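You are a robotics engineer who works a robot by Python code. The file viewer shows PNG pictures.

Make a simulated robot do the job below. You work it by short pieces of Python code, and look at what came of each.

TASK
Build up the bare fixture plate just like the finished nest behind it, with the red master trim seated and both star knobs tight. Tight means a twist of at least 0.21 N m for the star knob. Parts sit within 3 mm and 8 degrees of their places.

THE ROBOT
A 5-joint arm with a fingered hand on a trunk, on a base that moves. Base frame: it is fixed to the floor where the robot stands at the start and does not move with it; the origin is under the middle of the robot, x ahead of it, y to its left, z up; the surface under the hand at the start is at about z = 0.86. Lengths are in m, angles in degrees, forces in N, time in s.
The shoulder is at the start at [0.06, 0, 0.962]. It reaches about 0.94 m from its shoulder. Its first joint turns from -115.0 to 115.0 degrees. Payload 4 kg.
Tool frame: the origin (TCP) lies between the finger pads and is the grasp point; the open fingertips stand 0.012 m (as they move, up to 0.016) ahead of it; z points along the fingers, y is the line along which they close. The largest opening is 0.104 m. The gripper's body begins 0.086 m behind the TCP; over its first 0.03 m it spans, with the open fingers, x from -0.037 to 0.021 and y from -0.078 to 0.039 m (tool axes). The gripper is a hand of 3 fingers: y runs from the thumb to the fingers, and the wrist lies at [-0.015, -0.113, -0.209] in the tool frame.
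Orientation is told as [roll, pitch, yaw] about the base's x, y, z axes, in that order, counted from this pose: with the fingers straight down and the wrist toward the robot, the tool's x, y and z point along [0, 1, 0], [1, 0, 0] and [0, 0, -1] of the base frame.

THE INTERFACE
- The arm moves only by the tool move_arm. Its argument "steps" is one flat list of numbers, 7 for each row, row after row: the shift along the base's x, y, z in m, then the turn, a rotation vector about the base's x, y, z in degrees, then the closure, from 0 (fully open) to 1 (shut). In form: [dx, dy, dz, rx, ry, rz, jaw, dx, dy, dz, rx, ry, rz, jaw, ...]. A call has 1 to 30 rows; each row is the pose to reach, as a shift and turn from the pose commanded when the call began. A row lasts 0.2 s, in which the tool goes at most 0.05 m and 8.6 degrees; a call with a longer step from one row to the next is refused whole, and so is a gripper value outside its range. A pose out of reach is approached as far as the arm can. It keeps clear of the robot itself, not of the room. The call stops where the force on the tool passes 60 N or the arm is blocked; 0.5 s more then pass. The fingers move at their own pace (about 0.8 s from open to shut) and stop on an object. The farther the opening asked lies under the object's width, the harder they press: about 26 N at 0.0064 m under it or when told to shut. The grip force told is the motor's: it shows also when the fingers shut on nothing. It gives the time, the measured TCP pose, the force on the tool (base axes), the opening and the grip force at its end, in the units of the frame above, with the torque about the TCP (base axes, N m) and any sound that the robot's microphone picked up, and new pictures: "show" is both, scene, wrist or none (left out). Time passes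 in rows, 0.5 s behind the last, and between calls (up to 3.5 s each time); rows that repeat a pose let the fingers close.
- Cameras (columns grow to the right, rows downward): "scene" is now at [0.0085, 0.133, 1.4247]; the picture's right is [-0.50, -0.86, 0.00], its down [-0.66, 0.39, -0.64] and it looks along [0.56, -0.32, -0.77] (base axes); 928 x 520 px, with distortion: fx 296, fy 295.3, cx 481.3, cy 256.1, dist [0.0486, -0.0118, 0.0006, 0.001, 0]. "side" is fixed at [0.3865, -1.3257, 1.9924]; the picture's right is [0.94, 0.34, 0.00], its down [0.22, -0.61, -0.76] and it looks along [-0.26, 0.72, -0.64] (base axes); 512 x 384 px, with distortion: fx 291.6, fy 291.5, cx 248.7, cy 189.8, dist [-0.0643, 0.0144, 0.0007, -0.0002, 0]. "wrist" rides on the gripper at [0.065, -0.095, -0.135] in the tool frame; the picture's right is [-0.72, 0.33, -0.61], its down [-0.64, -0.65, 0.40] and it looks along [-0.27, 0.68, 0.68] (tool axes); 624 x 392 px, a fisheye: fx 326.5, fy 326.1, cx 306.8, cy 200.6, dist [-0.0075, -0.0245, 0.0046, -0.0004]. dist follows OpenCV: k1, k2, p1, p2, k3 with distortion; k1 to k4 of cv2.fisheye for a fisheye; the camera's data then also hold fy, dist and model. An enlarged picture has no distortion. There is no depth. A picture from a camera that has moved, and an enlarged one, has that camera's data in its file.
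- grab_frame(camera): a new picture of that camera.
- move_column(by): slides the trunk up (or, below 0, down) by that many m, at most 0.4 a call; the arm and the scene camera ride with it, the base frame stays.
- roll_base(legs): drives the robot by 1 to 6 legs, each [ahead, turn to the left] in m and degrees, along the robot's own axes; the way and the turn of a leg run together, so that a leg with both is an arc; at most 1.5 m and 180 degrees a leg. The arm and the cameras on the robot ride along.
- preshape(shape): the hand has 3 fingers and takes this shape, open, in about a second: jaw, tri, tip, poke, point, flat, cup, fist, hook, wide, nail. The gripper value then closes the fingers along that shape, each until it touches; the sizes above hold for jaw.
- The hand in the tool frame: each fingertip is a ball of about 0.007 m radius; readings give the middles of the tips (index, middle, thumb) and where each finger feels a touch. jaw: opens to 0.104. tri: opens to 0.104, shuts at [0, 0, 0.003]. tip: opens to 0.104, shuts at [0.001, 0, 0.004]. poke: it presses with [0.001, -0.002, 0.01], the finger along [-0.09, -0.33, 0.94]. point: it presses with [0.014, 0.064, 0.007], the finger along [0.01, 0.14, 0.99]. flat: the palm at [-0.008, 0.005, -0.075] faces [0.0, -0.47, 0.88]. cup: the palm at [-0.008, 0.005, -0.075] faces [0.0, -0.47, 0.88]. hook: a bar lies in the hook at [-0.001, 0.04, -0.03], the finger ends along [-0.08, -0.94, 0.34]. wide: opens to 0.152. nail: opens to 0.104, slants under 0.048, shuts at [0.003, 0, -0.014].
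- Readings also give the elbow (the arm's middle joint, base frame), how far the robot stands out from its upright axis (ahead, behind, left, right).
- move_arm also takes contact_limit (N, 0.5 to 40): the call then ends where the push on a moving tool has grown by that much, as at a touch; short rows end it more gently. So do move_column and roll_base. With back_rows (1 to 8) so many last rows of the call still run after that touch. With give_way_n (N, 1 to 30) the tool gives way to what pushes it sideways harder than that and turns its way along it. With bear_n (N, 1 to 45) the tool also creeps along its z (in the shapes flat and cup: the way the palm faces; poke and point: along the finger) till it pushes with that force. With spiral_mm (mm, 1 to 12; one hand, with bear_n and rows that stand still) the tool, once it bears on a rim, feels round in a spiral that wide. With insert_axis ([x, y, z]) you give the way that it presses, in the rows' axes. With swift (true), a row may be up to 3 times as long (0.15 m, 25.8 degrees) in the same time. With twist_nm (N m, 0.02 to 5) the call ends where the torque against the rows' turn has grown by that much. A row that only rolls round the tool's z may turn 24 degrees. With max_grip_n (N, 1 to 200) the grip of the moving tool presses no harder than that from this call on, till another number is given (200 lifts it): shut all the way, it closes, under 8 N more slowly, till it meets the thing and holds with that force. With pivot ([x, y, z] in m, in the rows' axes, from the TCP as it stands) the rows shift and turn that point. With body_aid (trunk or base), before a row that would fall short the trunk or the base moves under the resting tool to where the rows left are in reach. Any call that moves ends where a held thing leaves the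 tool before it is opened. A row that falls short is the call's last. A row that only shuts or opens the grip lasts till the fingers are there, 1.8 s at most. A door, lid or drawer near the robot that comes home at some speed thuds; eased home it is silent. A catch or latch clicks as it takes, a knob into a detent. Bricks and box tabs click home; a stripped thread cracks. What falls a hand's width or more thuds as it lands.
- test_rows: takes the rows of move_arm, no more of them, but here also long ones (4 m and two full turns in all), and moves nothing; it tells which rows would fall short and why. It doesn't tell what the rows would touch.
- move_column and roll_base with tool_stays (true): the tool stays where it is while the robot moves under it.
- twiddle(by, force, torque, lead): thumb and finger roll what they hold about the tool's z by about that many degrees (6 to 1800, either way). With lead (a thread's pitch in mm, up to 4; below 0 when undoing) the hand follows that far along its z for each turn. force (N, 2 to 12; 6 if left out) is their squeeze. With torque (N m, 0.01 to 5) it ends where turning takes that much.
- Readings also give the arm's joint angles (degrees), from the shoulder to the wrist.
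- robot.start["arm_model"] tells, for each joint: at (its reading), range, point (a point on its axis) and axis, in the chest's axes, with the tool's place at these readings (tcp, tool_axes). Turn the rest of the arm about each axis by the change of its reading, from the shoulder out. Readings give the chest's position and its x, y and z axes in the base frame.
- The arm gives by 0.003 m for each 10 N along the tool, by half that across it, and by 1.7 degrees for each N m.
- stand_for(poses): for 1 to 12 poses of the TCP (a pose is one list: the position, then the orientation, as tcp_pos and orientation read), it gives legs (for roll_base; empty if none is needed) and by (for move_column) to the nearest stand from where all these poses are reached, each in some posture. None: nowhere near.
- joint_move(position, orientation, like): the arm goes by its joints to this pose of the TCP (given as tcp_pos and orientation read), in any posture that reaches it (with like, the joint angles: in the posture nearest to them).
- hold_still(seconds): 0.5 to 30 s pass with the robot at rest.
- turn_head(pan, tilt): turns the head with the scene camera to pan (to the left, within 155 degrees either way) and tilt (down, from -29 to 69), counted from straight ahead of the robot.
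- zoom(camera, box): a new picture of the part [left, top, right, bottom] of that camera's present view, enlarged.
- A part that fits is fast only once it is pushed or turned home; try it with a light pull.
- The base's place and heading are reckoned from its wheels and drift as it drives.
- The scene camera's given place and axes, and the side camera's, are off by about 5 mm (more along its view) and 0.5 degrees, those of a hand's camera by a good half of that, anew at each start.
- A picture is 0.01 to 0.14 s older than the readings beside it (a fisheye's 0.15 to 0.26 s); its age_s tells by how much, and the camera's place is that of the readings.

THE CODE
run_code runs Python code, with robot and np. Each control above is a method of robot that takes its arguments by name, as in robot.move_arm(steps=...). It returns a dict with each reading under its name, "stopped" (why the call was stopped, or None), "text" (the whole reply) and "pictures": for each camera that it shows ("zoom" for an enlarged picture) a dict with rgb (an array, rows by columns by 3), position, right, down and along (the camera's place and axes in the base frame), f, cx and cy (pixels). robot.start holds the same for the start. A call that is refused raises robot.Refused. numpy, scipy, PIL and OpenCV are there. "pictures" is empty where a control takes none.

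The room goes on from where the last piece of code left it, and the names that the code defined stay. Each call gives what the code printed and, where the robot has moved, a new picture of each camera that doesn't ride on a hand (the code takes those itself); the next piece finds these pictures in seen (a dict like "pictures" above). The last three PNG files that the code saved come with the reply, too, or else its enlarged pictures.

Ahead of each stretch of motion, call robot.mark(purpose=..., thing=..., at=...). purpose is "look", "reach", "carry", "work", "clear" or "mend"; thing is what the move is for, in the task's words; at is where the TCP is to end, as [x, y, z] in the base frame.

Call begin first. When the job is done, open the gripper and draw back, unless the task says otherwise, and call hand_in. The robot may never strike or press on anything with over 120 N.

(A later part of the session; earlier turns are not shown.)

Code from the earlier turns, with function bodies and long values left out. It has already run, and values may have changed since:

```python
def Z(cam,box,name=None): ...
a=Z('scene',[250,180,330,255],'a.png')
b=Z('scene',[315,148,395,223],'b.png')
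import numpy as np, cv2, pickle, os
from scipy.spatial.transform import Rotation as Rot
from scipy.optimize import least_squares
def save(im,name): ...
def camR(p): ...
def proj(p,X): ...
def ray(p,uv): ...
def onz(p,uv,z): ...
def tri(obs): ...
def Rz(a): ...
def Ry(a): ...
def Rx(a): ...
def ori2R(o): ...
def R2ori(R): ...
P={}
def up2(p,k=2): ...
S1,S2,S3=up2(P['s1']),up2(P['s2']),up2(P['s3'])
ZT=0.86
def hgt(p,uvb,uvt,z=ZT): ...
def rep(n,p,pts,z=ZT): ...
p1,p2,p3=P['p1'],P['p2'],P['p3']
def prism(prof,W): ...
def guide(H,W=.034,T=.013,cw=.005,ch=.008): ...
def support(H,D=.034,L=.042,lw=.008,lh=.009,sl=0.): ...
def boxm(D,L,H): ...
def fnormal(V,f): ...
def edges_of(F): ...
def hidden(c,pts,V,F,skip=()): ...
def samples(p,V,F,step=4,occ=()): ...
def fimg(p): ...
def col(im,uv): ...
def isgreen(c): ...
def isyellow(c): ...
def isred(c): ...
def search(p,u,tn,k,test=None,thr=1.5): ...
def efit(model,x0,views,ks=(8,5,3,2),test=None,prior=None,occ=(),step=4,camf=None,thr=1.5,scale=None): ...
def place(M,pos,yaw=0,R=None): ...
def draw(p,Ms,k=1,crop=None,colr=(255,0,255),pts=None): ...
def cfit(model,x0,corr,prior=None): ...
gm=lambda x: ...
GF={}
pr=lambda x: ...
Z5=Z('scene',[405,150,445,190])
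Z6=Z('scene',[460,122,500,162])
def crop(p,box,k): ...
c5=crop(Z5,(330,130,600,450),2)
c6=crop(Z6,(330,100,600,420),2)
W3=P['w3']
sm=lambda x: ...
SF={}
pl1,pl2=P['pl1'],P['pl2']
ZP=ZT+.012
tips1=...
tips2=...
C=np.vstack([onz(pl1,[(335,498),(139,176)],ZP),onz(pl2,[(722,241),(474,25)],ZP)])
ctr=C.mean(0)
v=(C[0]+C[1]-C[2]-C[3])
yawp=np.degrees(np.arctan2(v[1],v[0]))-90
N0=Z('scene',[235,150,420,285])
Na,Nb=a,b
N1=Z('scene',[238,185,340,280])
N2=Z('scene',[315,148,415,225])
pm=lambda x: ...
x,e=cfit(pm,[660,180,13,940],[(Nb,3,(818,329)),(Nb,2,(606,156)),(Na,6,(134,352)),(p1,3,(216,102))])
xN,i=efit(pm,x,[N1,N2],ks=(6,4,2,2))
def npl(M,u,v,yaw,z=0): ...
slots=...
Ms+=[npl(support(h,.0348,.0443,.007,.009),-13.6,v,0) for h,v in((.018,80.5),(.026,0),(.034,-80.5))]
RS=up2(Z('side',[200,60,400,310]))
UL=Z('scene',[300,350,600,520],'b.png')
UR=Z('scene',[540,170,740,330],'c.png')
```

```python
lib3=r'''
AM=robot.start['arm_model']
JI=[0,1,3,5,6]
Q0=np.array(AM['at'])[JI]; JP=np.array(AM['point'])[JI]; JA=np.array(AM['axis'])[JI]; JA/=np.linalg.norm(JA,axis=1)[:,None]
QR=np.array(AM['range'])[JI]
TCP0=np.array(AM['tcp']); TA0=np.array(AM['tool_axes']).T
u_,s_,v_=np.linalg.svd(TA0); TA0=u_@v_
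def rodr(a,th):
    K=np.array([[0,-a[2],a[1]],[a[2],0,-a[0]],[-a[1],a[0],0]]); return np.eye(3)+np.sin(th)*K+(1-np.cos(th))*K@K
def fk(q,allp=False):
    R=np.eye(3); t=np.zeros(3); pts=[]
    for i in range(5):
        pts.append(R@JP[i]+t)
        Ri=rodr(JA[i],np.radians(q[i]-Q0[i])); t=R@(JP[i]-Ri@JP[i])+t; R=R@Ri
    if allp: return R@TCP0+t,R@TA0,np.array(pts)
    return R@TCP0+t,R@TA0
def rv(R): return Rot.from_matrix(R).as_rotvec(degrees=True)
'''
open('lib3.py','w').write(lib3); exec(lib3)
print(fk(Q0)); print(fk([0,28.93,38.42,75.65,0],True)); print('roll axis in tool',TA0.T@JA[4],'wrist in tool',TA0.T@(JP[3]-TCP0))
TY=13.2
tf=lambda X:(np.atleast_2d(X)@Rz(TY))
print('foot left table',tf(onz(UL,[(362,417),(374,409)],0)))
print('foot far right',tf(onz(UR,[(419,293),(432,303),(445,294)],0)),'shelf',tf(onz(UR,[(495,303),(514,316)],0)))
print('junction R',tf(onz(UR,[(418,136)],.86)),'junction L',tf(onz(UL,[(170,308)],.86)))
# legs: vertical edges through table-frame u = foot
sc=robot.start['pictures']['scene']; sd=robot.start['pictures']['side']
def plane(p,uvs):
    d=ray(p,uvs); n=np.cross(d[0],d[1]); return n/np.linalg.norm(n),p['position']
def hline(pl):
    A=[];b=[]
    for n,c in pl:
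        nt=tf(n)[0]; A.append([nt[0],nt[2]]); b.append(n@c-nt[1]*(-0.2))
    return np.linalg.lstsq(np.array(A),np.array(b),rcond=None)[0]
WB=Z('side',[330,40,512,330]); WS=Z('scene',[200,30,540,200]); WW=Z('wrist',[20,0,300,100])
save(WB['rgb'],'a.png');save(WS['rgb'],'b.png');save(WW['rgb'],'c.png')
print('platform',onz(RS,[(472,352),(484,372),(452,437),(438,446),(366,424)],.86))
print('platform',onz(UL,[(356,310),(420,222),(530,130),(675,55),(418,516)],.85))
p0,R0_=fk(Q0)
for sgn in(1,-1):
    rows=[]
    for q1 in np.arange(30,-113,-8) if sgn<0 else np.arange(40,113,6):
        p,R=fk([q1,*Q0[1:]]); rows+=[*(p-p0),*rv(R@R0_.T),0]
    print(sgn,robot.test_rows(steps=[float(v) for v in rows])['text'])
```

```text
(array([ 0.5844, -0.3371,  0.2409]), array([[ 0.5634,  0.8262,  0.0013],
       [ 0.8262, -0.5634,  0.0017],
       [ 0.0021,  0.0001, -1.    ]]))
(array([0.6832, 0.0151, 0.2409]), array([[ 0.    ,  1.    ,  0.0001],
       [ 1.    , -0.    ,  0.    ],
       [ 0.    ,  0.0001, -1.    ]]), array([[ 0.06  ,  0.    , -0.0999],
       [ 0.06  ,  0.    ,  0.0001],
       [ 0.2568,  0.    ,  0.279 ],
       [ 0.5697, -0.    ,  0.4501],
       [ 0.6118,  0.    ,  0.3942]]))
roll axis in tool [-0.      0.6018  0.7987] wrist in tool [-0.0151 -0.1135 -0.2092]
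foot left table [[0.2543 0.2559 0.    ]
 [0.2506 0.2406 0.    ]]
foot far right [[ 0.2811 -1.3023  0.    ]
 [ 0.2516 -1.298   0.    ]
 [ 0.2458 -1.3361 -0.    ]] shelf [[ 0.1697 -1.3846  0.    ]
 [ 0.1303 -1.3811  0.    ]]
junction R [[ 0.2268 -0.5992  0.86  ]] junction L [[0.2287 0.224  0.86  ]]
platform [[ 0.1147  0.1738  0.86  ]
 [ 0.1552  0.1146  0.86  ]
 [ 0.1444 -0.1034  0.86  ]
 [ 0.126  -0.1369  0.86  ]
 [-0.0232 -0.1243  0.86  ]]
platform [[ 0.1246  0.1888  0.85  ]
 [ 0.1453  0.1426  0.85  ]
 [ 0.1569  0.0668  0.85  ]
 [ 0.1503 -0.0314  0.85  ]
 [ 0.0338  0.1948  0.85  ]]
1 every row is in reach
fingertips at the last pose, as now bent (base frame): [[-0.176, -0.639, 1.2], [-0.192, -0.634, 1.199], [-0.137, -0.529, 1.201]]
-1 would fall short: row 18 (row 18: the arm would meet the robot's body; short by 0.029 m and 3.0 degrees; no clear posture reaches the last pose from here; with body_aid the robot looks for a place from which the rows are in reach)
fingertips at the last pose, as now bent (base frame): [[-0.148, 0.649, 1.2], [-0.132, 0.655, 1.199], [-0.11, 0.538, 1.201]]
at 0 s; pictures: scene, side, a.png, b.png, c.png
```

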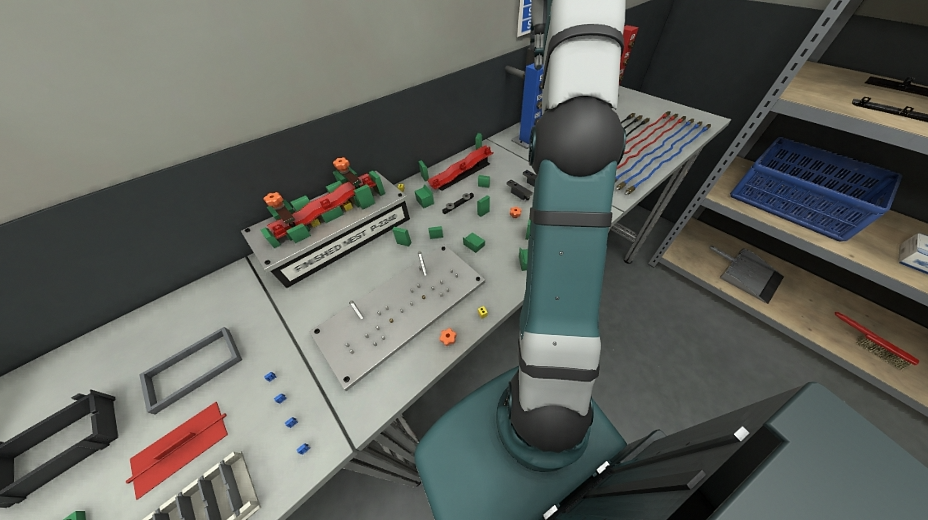

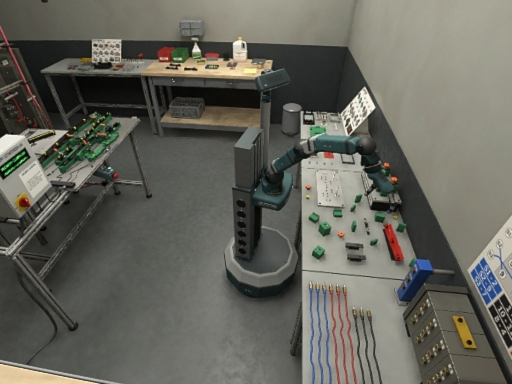

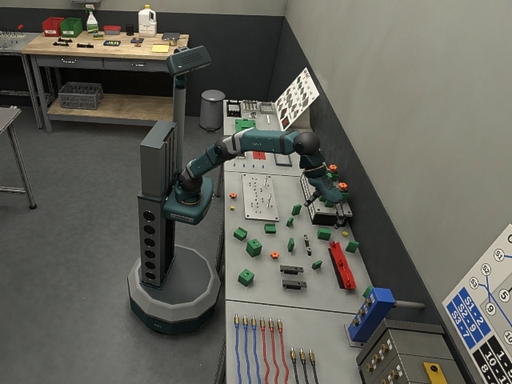

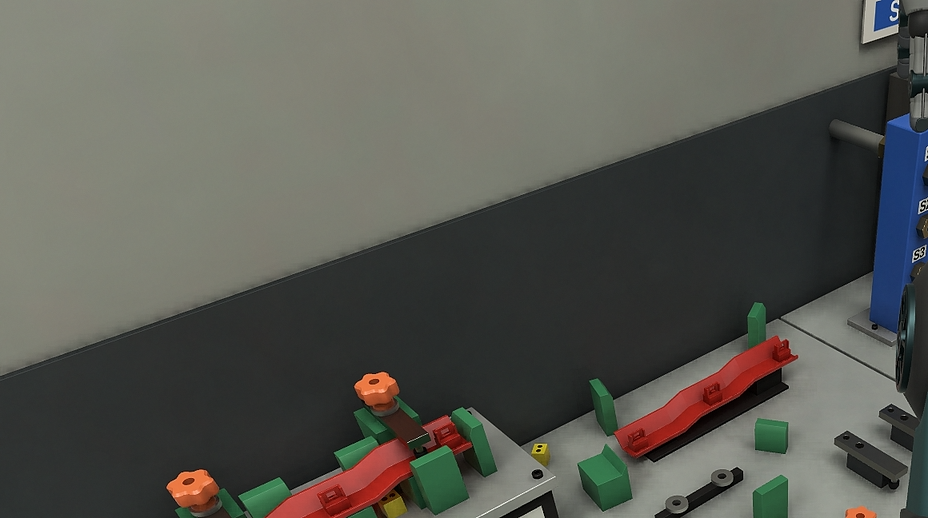

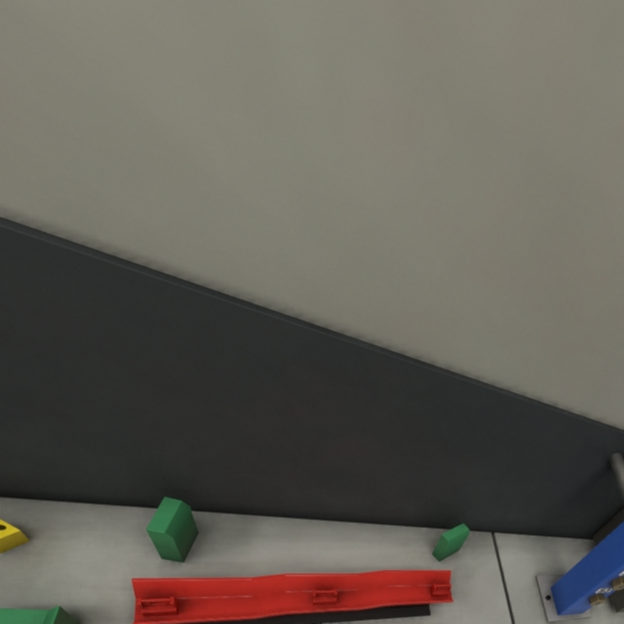

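```python
def hline(pl):
    A=[];b=[]
    for p,uvs in pl:
        c=tf(p['position'])[0]
        for d in tf(ray(p,uvs)):
            n=np.array([d[2],-d[0]]); n/=np.linalg.norm(n); A.append(n); b.append(n@c[[0,2]])
    A=np.array(A);b=np.array(b); x=np.linalg.lstsq(A,b,rcond=None)[0]; return x,A@x-b
print('wall',hline([(WS,[(0,376),(894,66)]),(WW,[(0,217),(623,429)])]))
print('wall',hline([(WS,[(0,376),(894,66)]),(WB,[(284,15),(440,290)])]))
print('table back',tf(onz(WW,[(0,498),(590,538)],.86)),tf(onz(S3,[(722,10),(915,525)],.86)))
# align side camera to scene-fitted blocks
def moved(p,d):
    q=dict(p); R=Rot.from_rotvec(d[3:6],degrees=True).as_matrix()
    q['position']=np.array(p['position'])+d[:3]/1e3
    for k in('right','down','along'): q[k]=R@np.array(p[k])
    return q
def merge(Ms):
    V=[];F=[];n=0
    for v,f in Ms: V.append(v); F+=[[i+n for i in ff] for ff in f]; n+=len(v)
    return np.vstack(V),F
for n in GF: GF[n][4:]=[34.2,13.6,4,6]
known=merge([gm(GF[n]) for n in['G1','G2','G3','G4','G5']]+[sm(SF[n]) for n in SF]+[place(boxm(.1488,.3413,.012),[*ctr[:2],ZT],yawp)])
sv=[P['s1'],P['s2'],P['s3'],P['pls']]
for p in sv: fimg(p)
d,i=efit(lambda x:known,np.zeros(6),sv,ks=(14,10,6,4,2,2),camf=lambda x,vi:moved(sv[vi],x),prior=lambda x:x/np.array([5,5,5,.5,.5,.5]))
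print(d,i); dside=d
sv2=[moved(p,d) for p in sv]; S1c,S2c,S3c=[moved(p,d) for p in(S1,S2,S3)]
x,e=cfit(sm,[343,-180,65,25,35,44,7,9],[(S1c,0,(291,235)),(S1c,5,(208,184)),(S1c,1,(338,193)),(S1c,2,(350,139)),(S1c,7,(266,89)),(S1c,4,(298,194)),(S1c,9,(214,143))],prior=lambda x:(x[4:]-[34.8,44.3,7,9])); print(x.round(1),e)
x,i=efit(sm,x,[sv2[0]],test=isgreen,prior=lambda x:(x[4:]-[34.8,44.3,7,9])*1,ks=(3,2,2)); print('S3',x.round(1),i['med']); SF['S3']=x
bm=lambda x: place(boxm(x[4]/1e3,x[5]/1e3,x[3]/1e3),[x[0]/1e3,x[1]/1e3,ZT],x[2])
RF={}
for n,x0,cs in(('R1',[409,-252,-45,52,43,38],[(0,(333,326)),(1,(397,399)),(5,(475,370)),(3,(352,238)),(2,(417,311)),(6,(499,281)),(7,(434,208))]),('R2',[405,-406,-116,36,43,38],[(1,(252,636)),(5,(339,697)),(4,(405,634)),(2,(265,576)),(6,(353,637)),(7,(420,572)),(3,(333,511))])):
    x,e=cfit(bm,x0,[(S1c,k,uv) for k,uv in cs]); x,i=efit(bm,x,[sv2[0]],test=isgreen,ks=(3,2,2)); print(n,x.round(1),e,i['med']); RF[n]=x
for n,h,pb,pt in(('R1',(417,247),(448,277),(449,261)),('R2',(352,563),(324,590),(325,573))):
    x=RF[n]; z=ZT+x[3]/1e3
    print(n,((onz(S1c,[h,pb],z)*1e3-[x[0],x[1],z*1e3])@Rz(x[2])).round(1),hgt(S1c,pb,pt,z))
x,e=cfit(gm,GF['G6'],[(c6,4,(686-540,213)),(c6,3,(761-540,223)),(c6,2,(790-540,272)),(c6,9,(751-540,84)),(c6,8,(825-540,92)),(c6,7,(855-540,139)),(S3c,0,(821,606)),(S3c,9,(893,518))],prior=lambda x:(x[4:]-[34.2,13.6,4,6])*5); print('G6',x.round(1),e); GF['G6']=x
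save(draw(S1c,[known,sm(SF['S3']),bm(RF['R1']),bm(RF['R2'])]),'a.png'); save(draw(S3c,[known,gm(x)]),'b.png')
```

```text
wall (array([0.7749, 1.1083]), array([-0.0039,  0.0037,  0.0006, -0.0005]))
wall (array([0.828 , 1.0854]), array([-0.0041,  0.004 , -0.0015,  0.0016]))
table back [[ 0.7792 -0.1932  0.86  ]
 [ 0.777  -0.7746  0.86  ]] [[ 0.781  -0.1599  0.86  ]
 [ 0.7748 -0.4584  0.86  ]]
[ 33.6441 -37.9241  14.5889   0.357    0.781    0.9179] {'n': [226, 398, 208, 418], 'med': 0.3498302129968462, 'inl': 0.785031847133758, 'sd': array([0.7067, 0.721 , 0.9849, 0.0376, 0.0252, 0.0153])}
[ 341.3 -189.4   65.3   24.7   35.1   43.6    7.     8.5] 0.69889830388896
S3 [ 341.2 -190.4   65.2   25.9   35.    44.5    6.7    9.1] 0.05461538577006722
R1 [ 410.3 -263.   -44.7   54.5   44.4   40.5] 1.4836083042284827 0.11646108599907337
R2 [ 407.8 -420.3 -114.7   38.1   44.6   40.2] 1.3792411545753112 0.07611752693600427
R1 [[-6.4  0.8 -0. ]
 [12.6  2.2 -0. ]] 0.008932890097247959
R2 [[-6.2  0.1  0. ]
 [11.9  0.1  0. ]] 0.009606129565472132
G6 [ 829.  -333.5 -135.    62.4   32.    13.4    3.9    5.9] 38.5856064603571
at 0 s; pictures: a.png, b.png
```

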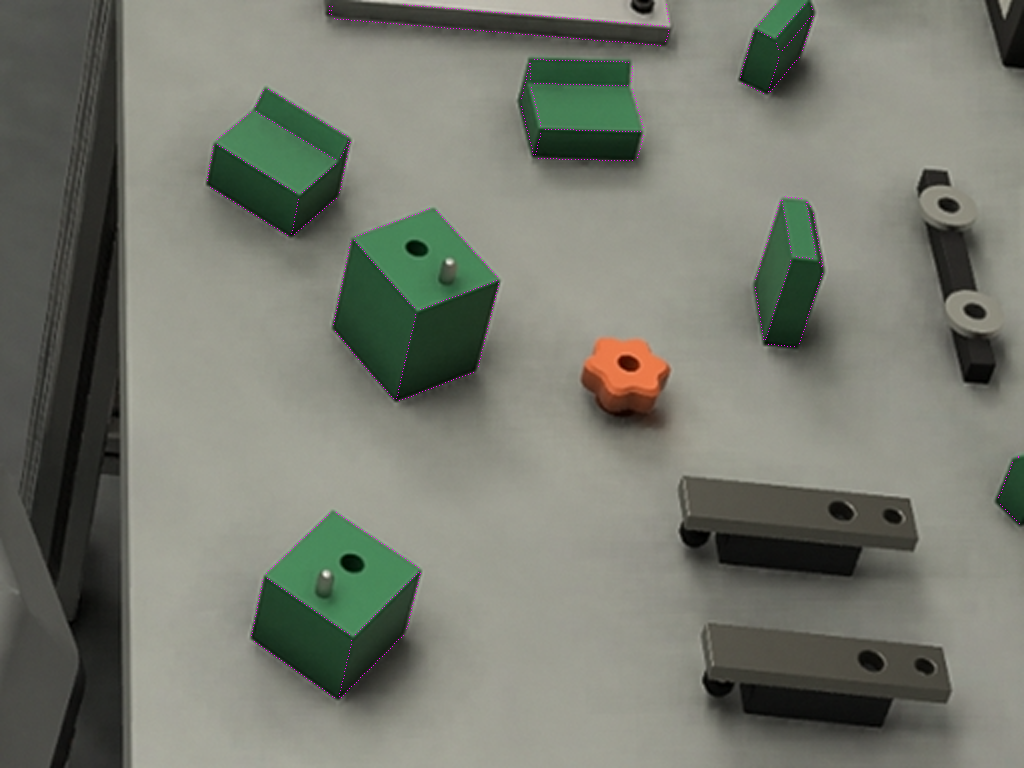

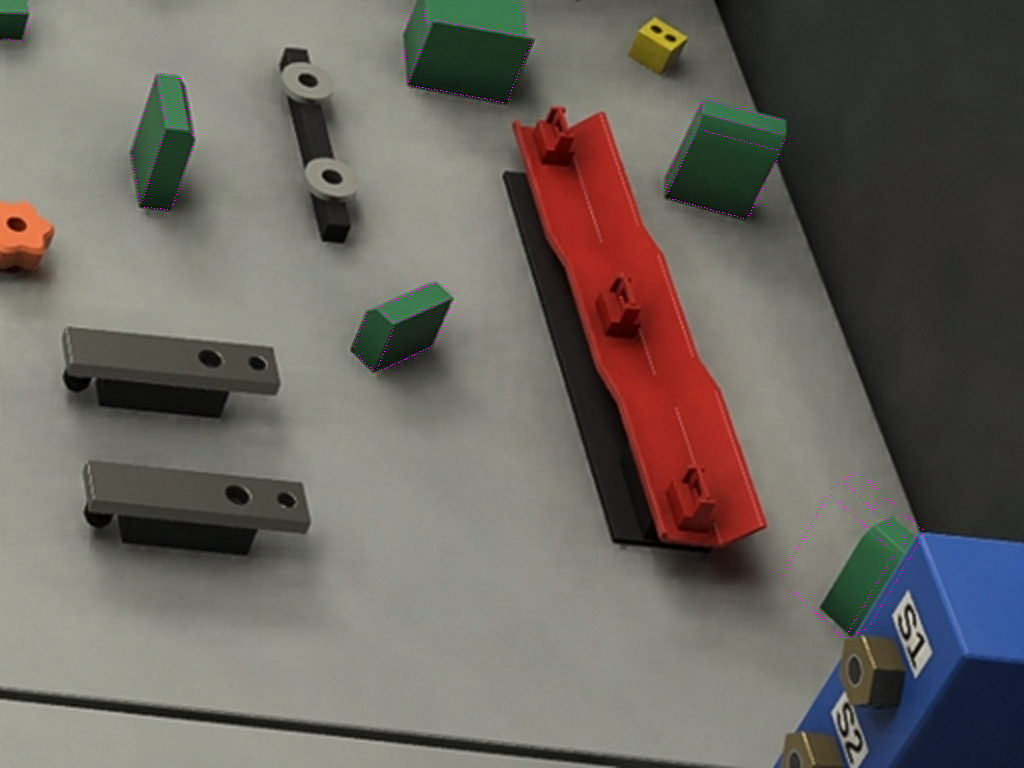

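```python
lib4=r'''
def corr(p,d,T=None):
    """mount correction d (mm, deg in camera axes), then odometry->world T=(x,y,yaw)"""
    q=dict(p); Rc=camR(p)
    pos=np.array(p['position'])+Rc.T@np.array(d[:3])/1e3
    Rc=Rot.from_rotvec(d[3:6],degrees=True).as_matrix().T@Rc
    if T is not None:
        Rw=Rz(T[2]); pos=Rw@pos+[T[0],T[1],0]; Rc=Rc@Rw.T
    q['position']=pos; q['right'],q['down'],q['along']=Rc
    return q
def merge(Ms):
    V=[];F=[];n=0
    for v,f in Ms: V.append(v); F+=[[i+n for i in ff] for ff in f]; n+=len(v)
    return np.vstack(V),F
def jfit(par,free,objs,cams,raws,ks=(6,4,2,2),prior=None,step=4,extra=None,occl=True,pairs=None,verbose=False):
    """par: dict of arrays; free: list of keys; objs: name->(fn(par)->(V,F), test); cams: list of fn(par)->picture; raws: pictures"""
    par={k:np.array(v,float) for k,v in par.items()}
    sl={};n=0
    for k in free: sl[k]=slice(n,n+par[k].size); n+=par[k].size
    def unp(x):
        d=dict(par); d.update({k:x[s] for k,s in sl.items()}); return d
    x=np.concatenate([par[k].ravel() for k in free])
    for k in ks:
        d=unp(x); M={n:o[0](d) for n,o in objs.items()}; obs=[]
        for vi,cf in enumerate(cams):
            p=cf(d); h,w=p['rgb'].shape[:2]; bb={}
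            for n,(V,F) in M.items():
                if ((V-p['position'])@p['along']).min()<.01 and len(V)!=8: continue
                u=proj(p,V); b=np.r_[u.min(0),u.max(0)]
                if b[2]>0 and b[3]>0 and b[0]<w and b[1]<h: bb[n]=b
            for n,b in bb.items():
                if objs[n][1]=='occ' or (pairs is not None and not pairs(vi,n)): continue
                V,F=M[n]
                occ=[M[m] for m,c in bb.items() if m!=n and c[0]<b[2] and b[0]<c[2] and c[1]<b[3] and b[1]<c[3]] if occl else ()
                S=samples(p,V,F,step,occ)
                if not S: continue
                a,b_,t,sil=[np.array(z) for z in zip(*S)]
                X=V[a]+t[:,None]*(V[b_]-V[a]); u=proj(p,X); tn=proj(p,X+1e-3*(V[b_]-V[a]))-u; tn/=np.linalg.norm(tn,axis=1)[:,None]
                q,nr,ok,g=search(raws[vi],u,tn,k*raws[vi].get('ks',1),objs[n][1])
                if ok.sum()>2: obs.append((vi,n,a[ok],b_[ok],t[ok],q[ok],nr[ok],np.minimum(g[ok]/6,1)*raws[vi].get('wt',1)))
        names=set(o[1] for o in obs)
        def parts(x):
            d=unp(x); M={n:objs[n][0](d)[0] for n in names}; C={}; r=[]
            for vi,n,a,b,t,q,nr,w in obs:
                if vi not in C: C[vi]=cams[vi](d)
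                V=M[n]; r.append(((proj(C[vi],V[a]+t[:,None]*(V[b]-V[a]))-q)*nr).sum(1)*w)
            return r,d
        c=max(.4,k/4)
        def res(x):
            r,d=parts(x); r=np.concatenate(r) if r else np.zeros(0); r=np.sign(r)*c*np.sqrt(np.log1p((r/c)**2))
            o=[r]
            if prior is not None: o.append(np.ravel(prior(d)))
            if extra is not None: o.append(np.ravel(extra(d)))
            return np.concatenate(o)
        so=least_squares(res,x,x_scale='jac',max_nfev=12,ftol=1e-4); x=so.x
    r,d=parts(x)
    info={(o[0],o[1]):(len(e),round(float(np.median(abs(e))),2)) for o,e in zip(obs,r)}
    try: sd=np.sqrt(np.diag(np.linalg.inv(so.jac.T@so.jac)))*.5; d['_sd']={k:sd[s] for k,s in sl.items()}
    except Exception: pass
    return d,info
'''
open('lib4.py','w').write(lib4); exec(lib4)
T0=(0,0,-TY)
def toW(x): 
    p=tf([x[0],x[1],0])[0]; return [p[0],p[1],x[2]-TY]
x,e=cfit(gm,[850,-345,-135,52,34.2,13.6,4,6],[(c6,4,(686-540,213)),(c6,3,(761-540,223)),(c6,2,(790-540,272)),(c6,9,(751-540,84)),(c6,8,(825-540,92)),(c6,7,(855-540,139))],prior=lambda x:(x[3:]-[51.8,34.2,13.6,4,6])*5); print('G6',x.round(1),e); GF['G6']=x
print(proj(W3,gm(x)[0]).round(0).tolist())
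par=dict(cs=np.zeros(6),cw=np.zeros(6),cd=np.zeros(6),zt=[860.],plate=toW([*ctr[:2]*1e3,yawp]),pdim=[148.5,341,12],nest=toW(xN),nz=[83.],gd=[34.2,13.6,4,6],gh=[32,51.8],sd=[35,44.3,7,9],sh=[33.8,18,25.9],rd=[44.3,40.3],rh=[54,38])
for n in GF: par[n]=toW(GF[n])
for n in SF: par[n]=toW(SF[n])
for n in RF: par[n]=toW(RF[n])
SHORT=('G2','G4')
def shape(n,d):
    if n[0]=='G': return guide(d['gh'][0 if n in SHORT else 1]/1e3,*(d['gd']/1e3))
    if n[0]=='S': return support(d['sh'][int(n[1])-1]/1e3,*(d['sd']/1e3))
    if n[0]=='R': return boxm(*(d['rd']/1e3),d['rh'][int(n[1])-1]/1e3)
    if n[0]=='Y': return boxm(*(d['yd']/1e3))
    if n in('plate','nest'): return boxm(*(d['pdim']/1e3))
def ontable(n):
    def f(d):
        z=d['zt'][0]+(d['nz'][0]-d['pdim'][2] if n=='nest' else 0)
        return place(shape(n,d),np.array([d[n][0],d[n][1],z])/1e3,d[n][2])
    return f
objs={n:(ontable(n),isgreen) for n in [*GF,*SF,*RF]}
objs['plate']=(ontable('plate'),None); objs['nest']=(ontable('nest'),None)
P['w4']=Z('wrist',[0,135,80,200]);P['w5']=Z('wrist',[10,240,120,350]);P['w6']=Z('wrist',[0,345,60,392])
# start side/wrist cameras from a pose-only fit
sraw=[pl1,pl2,p1,p2,Z6,N1,N2]; draws=sv; wraw=[P['w1'],P['w2'],P['w3'],P['w5']]
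for p in sraw+draws+wraw: fimg(p)
mk=lambda p,k:(lambda d:corr(p,d[k],T0))
cp=lambda d:np.r_[d['cs']/[4,4,7,.4,.4,.4],d['cd']/[4,4,7,.4,.4,.4],d['cw']/[2.2,2.2,4,.25,.25,.25],(d['zt']-860)/5]*2
d,i=jfit(par,['cd'],objs,[mk(p,'cd') for p in draws],draws,ks=(14,10,6,4),prior=lambda d:cp(d)*.2); par['cd']=d['cd']; print(d['cd'])
d,i=jfit(par,['cw'],{k:v for k,v in objs.items() if k[0] in 'GSR'},[mk(p,'cw') for p in wraw],wraw,ks=(16,12,8,6,4),prior=lambda d:cp(d)*.2); par['cw']=d['cw']; print(d['cw'],i)
save(np.hstack([draw(corr(p,par['cw'],T0),[o[0](d) for k,o in objs.items() if k[0] in 'GSR']) for p in wraw[:3]]),'a.png')
```

```text
G6 [ 846.5 -343.3 -134.    51.8   34.4   13.8    3.9    6. ] 1.1804405634234172
[[291.0, 343.0], [320.0, 374.0], [360.0, 307.0], [357.0, 288.0], [334.0, 264.0], [369.0, 299.0], [397.0, 328.0], [440.0, 262.0], [437.0, 244.0], [416.0, 221.0]]
[ 16.5922  17.9971 -45.0446   0.536   -1.0277  -0.2029]
[14.3144 -3.57    1.8483  0.1821 -0.5104 -0.0812] {(0, 'G4'): (63, 0.54), (0, 'G5'): (67, 2.15), (0, 'G6'): (53, 0.56), (0, 'S1'): (8, 0.79), (1, 'G2'): (21, 1.97), (1, 'G3'): (57, 0.68), (1, 'G4'): (27, 0.52), (1, 'S1'): (63, 3.09), (1, 'S2'): (164, 0.34), (1, 'S3'): (221, 0.63), (1, 'R1'): (91, 0.7), (1, 'R2'): (51, 0.2), (2, 'G6'): (153, 0.75), (3, 'G3'): (141, 1.01), (3, 'G4'): (78, 0.68), (3, 'S1'): (48, 0.94)}
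at 0 s; pictures: a.png
```

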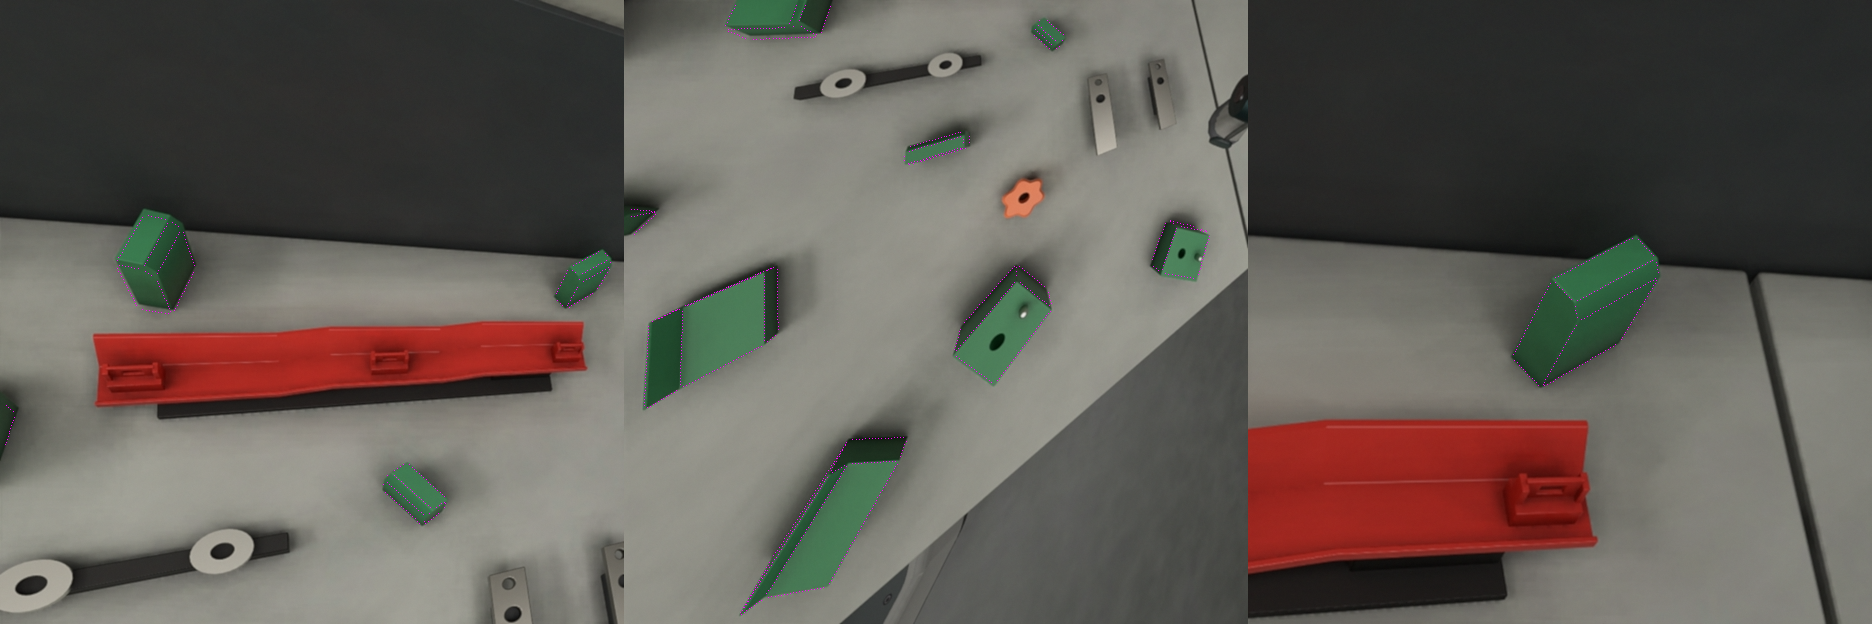

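```python
import time
t=time.time()
raws=sraw+draws+wraw
cams=[mk(p,'cs') for p in sraw]+[mk(p,'cd') for p in draws]+[mk(p,'cw') for p in wraw]
free=[k for k in par]
def pri(d): return np.r_[cp(d),(d['gd']-[34,13.6,4,6])*[.5,.5,3,3],(d['sd'][2:]-[7,9]),(d['pdim'][2]-12)*2]
pairs=lambda vi,n: not(n=='nest' and vi not in(5,6)) and not (n=='plate' and vi>=11) 
d,info=jfit(par,free,objs,cams,raws,ks=(4,3,2),prior=pri,step=6,pairs=pairs)
print(time.time()-t)
for k in free: print(k,d[k].round(2),d['_sd'][k].round(2))
print(info)
```

```text
12.0276517868042
cs [-1.73  0.28  2.44 -0.32 -0.37  0.61] [0.62 0.6  0.84 0.01 0.03 0.03]
cw [ 0.23  0.4  -1.26 -0.21 -0.3  -0.12] [0.46 0.47 0.66 0.03 0.03 0.03]
cd [ 0.22  1.56 -1.91  0.18 -0.09  0.02] [0.78 0.69 1.36 0.02 0.03 0.03]
zt [861.29] [0.67]
plate [395.85  28.49  -0.68] [0.58 0.73 0.04]
pdim [149.2  339.13  11.08] [0.16 0.36 0.03]
nest [684.89  25.11  -0.67] [0.67 0.78 0.04]
nz [81.8] [0.14]
gd [33.77 13.7   3.69  5.75] [0.05 0.03 0.03 0.1 ]
gh [31.67 51.48] [0.07 0.07]
sd [34.7  43.81  7.02  8.95] [0.04 0.06 0.03 0.06]
sh [33.57 17.54 25.57] [0.06 0.06 0.12]
rd [43.7  39.71] [0.1  0.09]
rh [53.59 37.41] [0.16 0.18]
G1 [550.9  -76.18 -60.83] [0.58 0.69 0.14]
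G2 [ 512.1  -150.47  -34.28] [0.55 0.65 0.2 ]
G3 [ 491.66 -300.77   -1.75] [0.52 0.6  0.11]
G4 [ 579.54 -386.67  122.59] [0.55 0.61 0.17]
G5 [ 737.39 -282.   -105.98] [0.64 0.67 0.09]
G6 [ 736.27 -513.1  -148.02] [0.64 0.67 0.08]
S1 [ 643.89 -212.15  -98.54] [0.59 0.66 0.06]
S2 [ 422.39 -200.67   94.12] [0.52 0.62 0.09]
S3 [ 290.1  -252.34   51.77] [0.52 0.59 0.12]
R1 [ 338.59 -336.81  -58.59] [0.49 0.58 0.18]
R2 [ 298.87 -485.72 -128.53] [0.49 0.59 0.24]
{(0, 'plate'): (317, 0.13), (1, 'G1'): (25, 0.26), (1, 'S2'): (66, 0.18), (1, 'plate'): (289, 0.12), (2, 'G1'): (89, 0.17), (2, 'G2'): (68, 0.23), (2, 'G3'): (78, 0.18), (2, 'G4'): (27, 0.15), (2, 'G5'): (3, 0.51), (2, 'S1'): (105, 0.17), (2, 'S2'): (109, 0.26), (2, 'plate'): (57, 0.2), (3, 'G3'): (47, 0.44), (3, 'G4'): (69, 0.36), (3, 'G5'): (73, 0.12), (3, 'G6'): (49, 0.39), (3, 'S1'): (101, 0.14), (4, 'G6'): (103, 0.31), (5, 'nest'): (333, 0.3), (6, 'G5'): (73, 0.16), (6, 'S1'): (110, 0.14), (6, 'nest'): (230, 0.1), (7, 'G2'): (17, 0.17), (7, 'G3'): (37, 0.09), (7, 'G4'): (5, 0.25), (7, 'S2'): (44, 0.11), (7, 'S3'): (48, 0.14), (7, 'R1'): (57, 0.07), (7, 'R2'): (57, 0.12), (7, 'plate'): (47, 0.18), (8, 'G1'): (34, 0.08), (8, 'G2'): (21, 0.15), (8, 'G3'): (37, 0.1), (8, 'G4'): (33, 0.13), (8, 'G5'): (47, 0.07), (8, 'S1'): (45, 0.1), (8, 'S2'): (18, 0.18), (8, 'plate'): (29, 0.3), (9, 'G3'): (32, 0.08), (9, 'G4'): (27, 0.12), (9, 'G5'): (45, 0.1), (9, 'G6'): (16, 0.33), (9, 'S1'): (31, 0.07), (9, 'S2'): (3, 0.12), (10, 'G1'): (42, 0.2), (10, 'G2'): (28, 0.28), (10, 'S2'): (29, 0.09), (10, 'S3'): (13, 0.22), (10, 'plate'): (215, 0.2), (11, 'G4'): (41, 0.15), (11, 'G5'): (57, 0.16), (11, 'G6'): (33, 0.27), (11, 'S1'): (9, 0.45), (12, 'G2'): (13, 0.31), (12, 'G3'): (35, 0.21), (12, 'G4'): (18, 0.37), (12, 'S1'): (39, 0.15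), (12, 'S2'): (108, 0.21), (12, 'S3'): (142, 0.3), (12, 'R1'): (62, 0.09), (12, 'R2'): (33, 0.11), (13, 'G6'): (98, 0.24), (14, 'G3'): (95, 0.34), (14, 'G4'): (50, 0.16), (14, 'S1'): (42, 0.34)}
at 0 s; pictures: none, as the robot has not moved
```

```python
par={k:v for k,v in d.items() if k!='_sd'}
pickle.dump(par,open('par0.pkl','wb'))
def ZC(cam,box,cr=None,k=2):
    z=Z(cam,box); z=corr(z,par[{'scene':'cs','side':'cd','wrist':'cw'}[cam]],TW if cam!='side' else T0)
    if cr is not None: z=crop(z,cr,k)
    return z
TW=T0
def look(cam,X,half=.03,size=600):
    """square crop around world point X, half-size in m"""
    p0=corr(robot.grab_frame(camera=cam)['pictures'][cam],par[{'scene':'cs','side':'cd','wrist':'cw'}[cam]],TW if cam!='side' else T0)
    X=np.array(X,float); Rc=camR(p0); dv=X-p0['position']; dv/=np.linalg.norm(dv)
    e1=np.cross(Rc[1],dv); e1/=np.linalg.norm(e1); e2=np.cross(dv,e1)
    pts=[X+half*(a*e1+b*e2) for a in(-1,1) for b in(-1,1)]
    u=proj(p0,pts); h,w=p0['rgb'].shape[:2]
    box=[max(0,u[:,0].min()),max(0,u[:,1].min()),min(w,u[:,0].max()),min(h,u[:,1].max())]
    z=ZC(cam,[int(box[0]),int(box[1]),int(np.ceil(box[2])),int(np.ceil(box[3]))])
    return z
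def sq(z,X,half,size=600):
    """resample picture z to a virtual pinhole camera that looks at X"""
    X=np.array(X,float); dv=X-z['position']; D=np.linalg.norm(dv); dv/=D; Rc=camR(z)
    e1=np.cross(Rc[1],dv); e1/=np.linalg.norm(e1); e2=np.cross(dv,e1)
    q=dict(position=z['position'],right=e1,down=e2,along=dv,f=size/2*D/half,cx=(size-1)/2,cy=(size-1)/2)
    g=np.stack(np.meshgrid(np.arange(size),np.arange(size)),-1).reshape(-1,2)
    u=proj(z,z['position']+ray(q,g)).reshape(size,size,2).astype(np.float32)
    q['rgb']=cv2.remap(z['rgb'],u[...,0],u[...,1],cv2.INTER_CUBIC); return q
def L(cam,X,half=.03,size=600): return sq(look(cam,X,half),X,half,size)
ZT=par['zt'][0]/1e3
tA=L('scene',[.675,-.275,.885],.035); tB=L('side',[.675,-.275,.885],.035); tC=L('wrist',[.675,-.275,.885],.035)
save(np.hstack([tA['rgb'],tB['rgb'],tC['rgb']]),'a.png')
tD=L('scene',[.675,-.485,.90],.035); tE=L('side',[.675,-.485,.90],.035); tF=L('wrist',[.675,-.485,.90],.035)
save(np.hstack([tD['rgb'],tE['rgb'],tF['rgb']]),'b.png')
tG=L('scene',[.675,-.38,.895],.035); tH=L('side',[.675,-.38,.895],.035); tI=L('wrist',[.675,-.38,.895],.035)
save(np.hstack([tG['rgb'],tH['rgb'],tI['rgb']]),'c.png')
```

```text
at 0 s; pictures: a.png, b.png, c.png
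```

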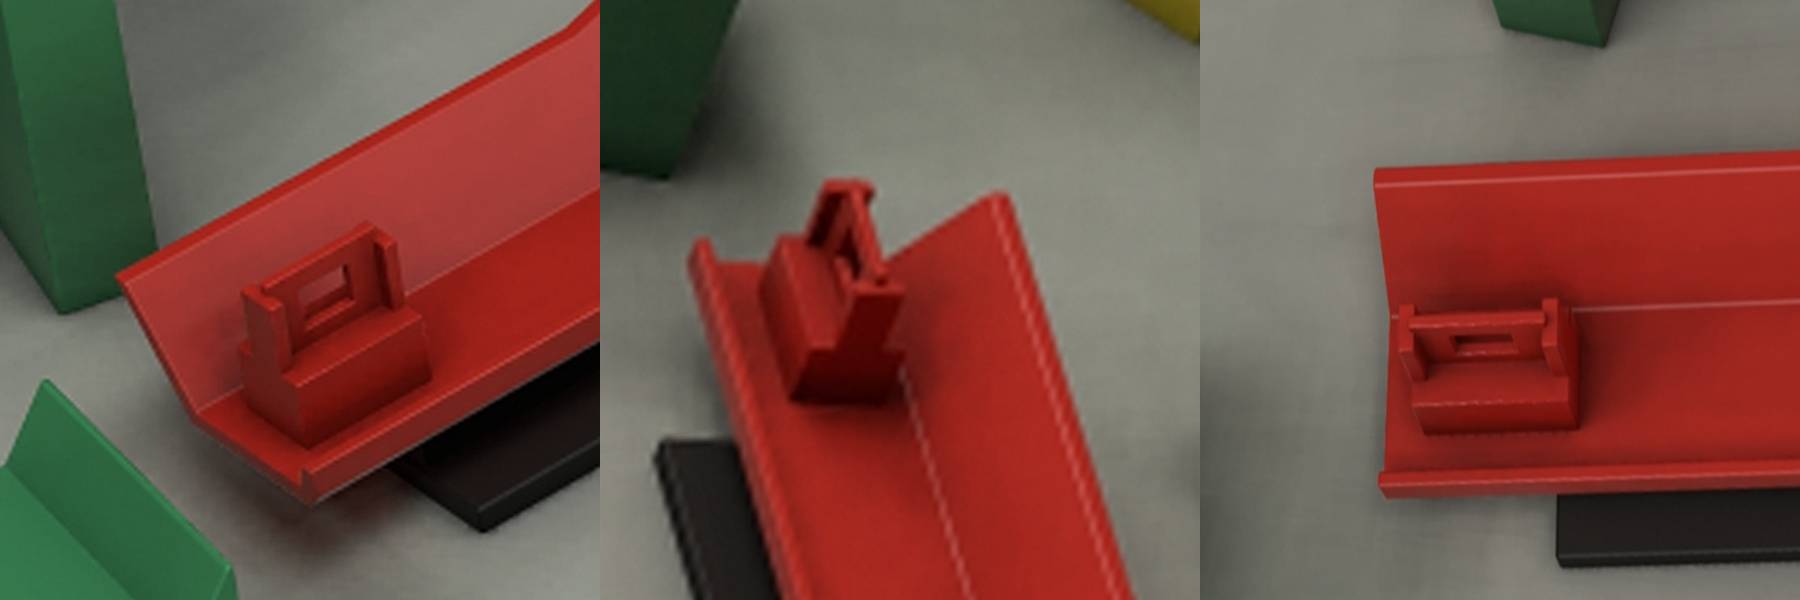

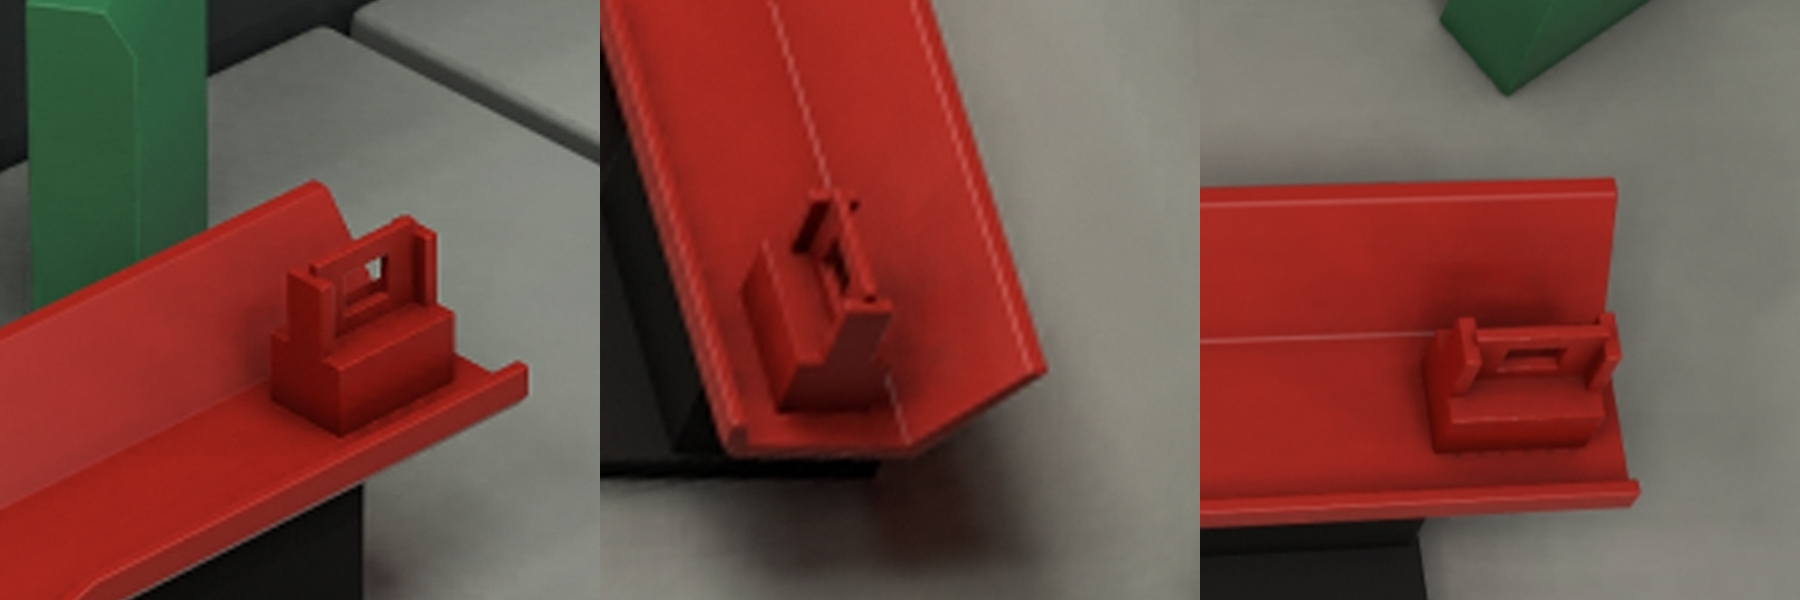

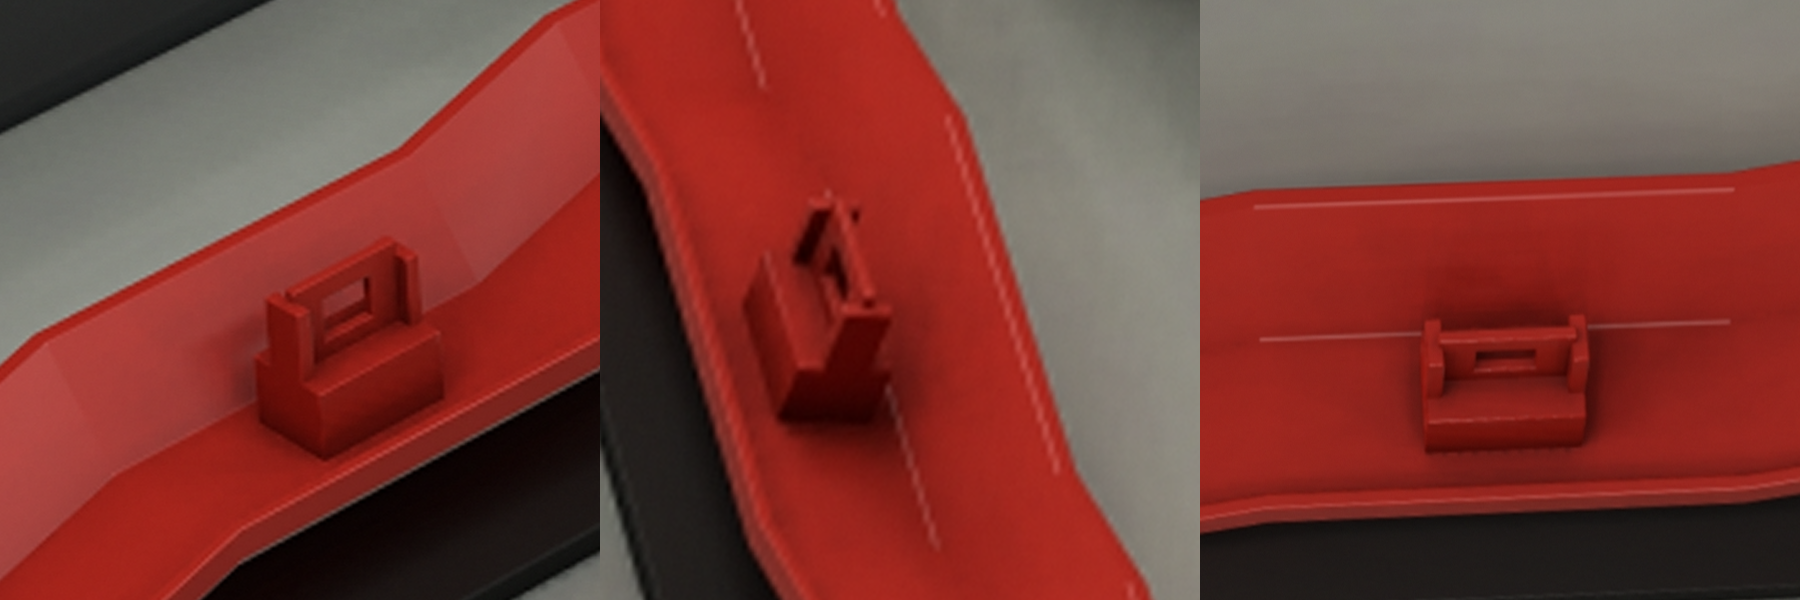

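```python
def t3(n,views,uvs):
    X,e=tri([(p,(u-600*i,v)) for i,(p,uv) in enumerate(zip(views,uvs)) if uv is not None for u,v in [uv]])
    print(n,(X*1e3).round(1),(np.array(e)*1e3).round(1)); return X
A3=[tA,tB,tC];B3=[tD,tE,tF];C3=[tG,tH,tI]
t3('L flange outer top',A3,[(115,274),(1003,193),(1376,170)])
t3('L crease',A3,[(197,412),None,(1391,316)])
t3('L lip top front',A3,[(305,475),(694,240),(1381,483)])
t3('L lip bottom',A3,[(313,505),(688,265),(1386,499)])
t3('R flange outer top',B3,[(318,180),(1048,371),(1615,179)])
t3('R lip top front',B3,[(527,369),(731,428),(1640,492)])
t3('R lip bottom',B3,[(527,396),(728,456),(1633,505)])
t3('M tower base FL bottom',C3,[(324,459),None,(1426,452)])
t3('M tower base FL top',C3,[(319,396),(768,252),(1426,420)])
t3('M tower base FR top',C3,[(440,332),(800,369),(1585,416)])
t3('M tower base FR bottom',C3,[(443,395),(779,420),(1581,446)])
t3('M rib L back top',C3,[(266,297),None,(1426,321)])
t3('M rib R front top',C3,[(417,254),(848,315),(1590,346)])
t3('M rib R back top',C3,[None,(891,314),(1586,316)])
t3('M blade top R',C3,[(388,238),(866,298),(1575,328)])
t3('M flange top L',C3,[(40,333),(965,115),(1254,190)])
t3('M flange top R',C3,[(400,148),(1073,466),(1733,173)])
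t3('M lip bottom L',C3,[(242,562),(646,188),(1268,522)])
cA=[L(c,[.455,-.445,.878],.06) for c in('scene','side','wrist')]; save(np.hstack([p['rgb'] for p in cA]),'a.png')
wA=[L(c,[.565,-.28,.872],.06) for c in('scene','side','wrist')]; save(np.hstack([p['rgb'] for p in wA]),'b.png')
kA=[L(c,[.43,-.352,.875],.03) for c in('scene','side','wrist')]; save(np.hstack([p['rgb'] for p in kA]),'c.png')
```

```text
L flange outer top [ 690.6 -260.5  888.9] [0.2 0.2 0.2]
L crease [ 677.9 -260.3  875.3] [0. 0.]
L lip top front [ 655.3 -259.8  878.2] [0.3 0.3 0.4]
L lip bottom [ 655.2 -259.8  873.9] [0.1 0.3 0.3]
R flange outer top [ 687.7 -500.1  905. ] [0.3 0.3 0.1]
R lip top front [ 651.9 -499.6  894.5] [0.1 0.2 0.2]
R lip bottom [ 652.4 -500.1  890.1] [0.1 0.1 0.2]
M tower base FL bottom [ 661.  -370.7  883.6] [0.1 0.1]
M tower base FL top [ 661.4 -370.7  892.4] [0.2 0.2 0.1]
M tower base FR top [ 660.8 -389.1  892.6] [0.1 0.1 0.1]
M tower base FR bottom [ 660.9 -389.1  883.7] [0.  0.2 0.2]
M rib L back top [ 669.6 -370.8  902.1] [0.1 0.1]
M rib R front top [ 664.5 -389.2  902. ] [0.5 0.5 0.9]
M rib R back top [ 669.1 -389.2  902.5] [0.1 0.1]
M blade top R [ 666.8 -387.5  903.6] [0.3 0.5 0.4]
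M flange top L [ 689.5 -352.4  897.2] [0.4 0.2 0.3]
M flange top R [ 688.6 -408.1  897.4] [0.3 0.3 0.4]
M lip bottom L [ 653.8 -351.7  882.4] [0.1 0.2 0.2]
at 0 s; pictures: a.png, b.png, c.png
```

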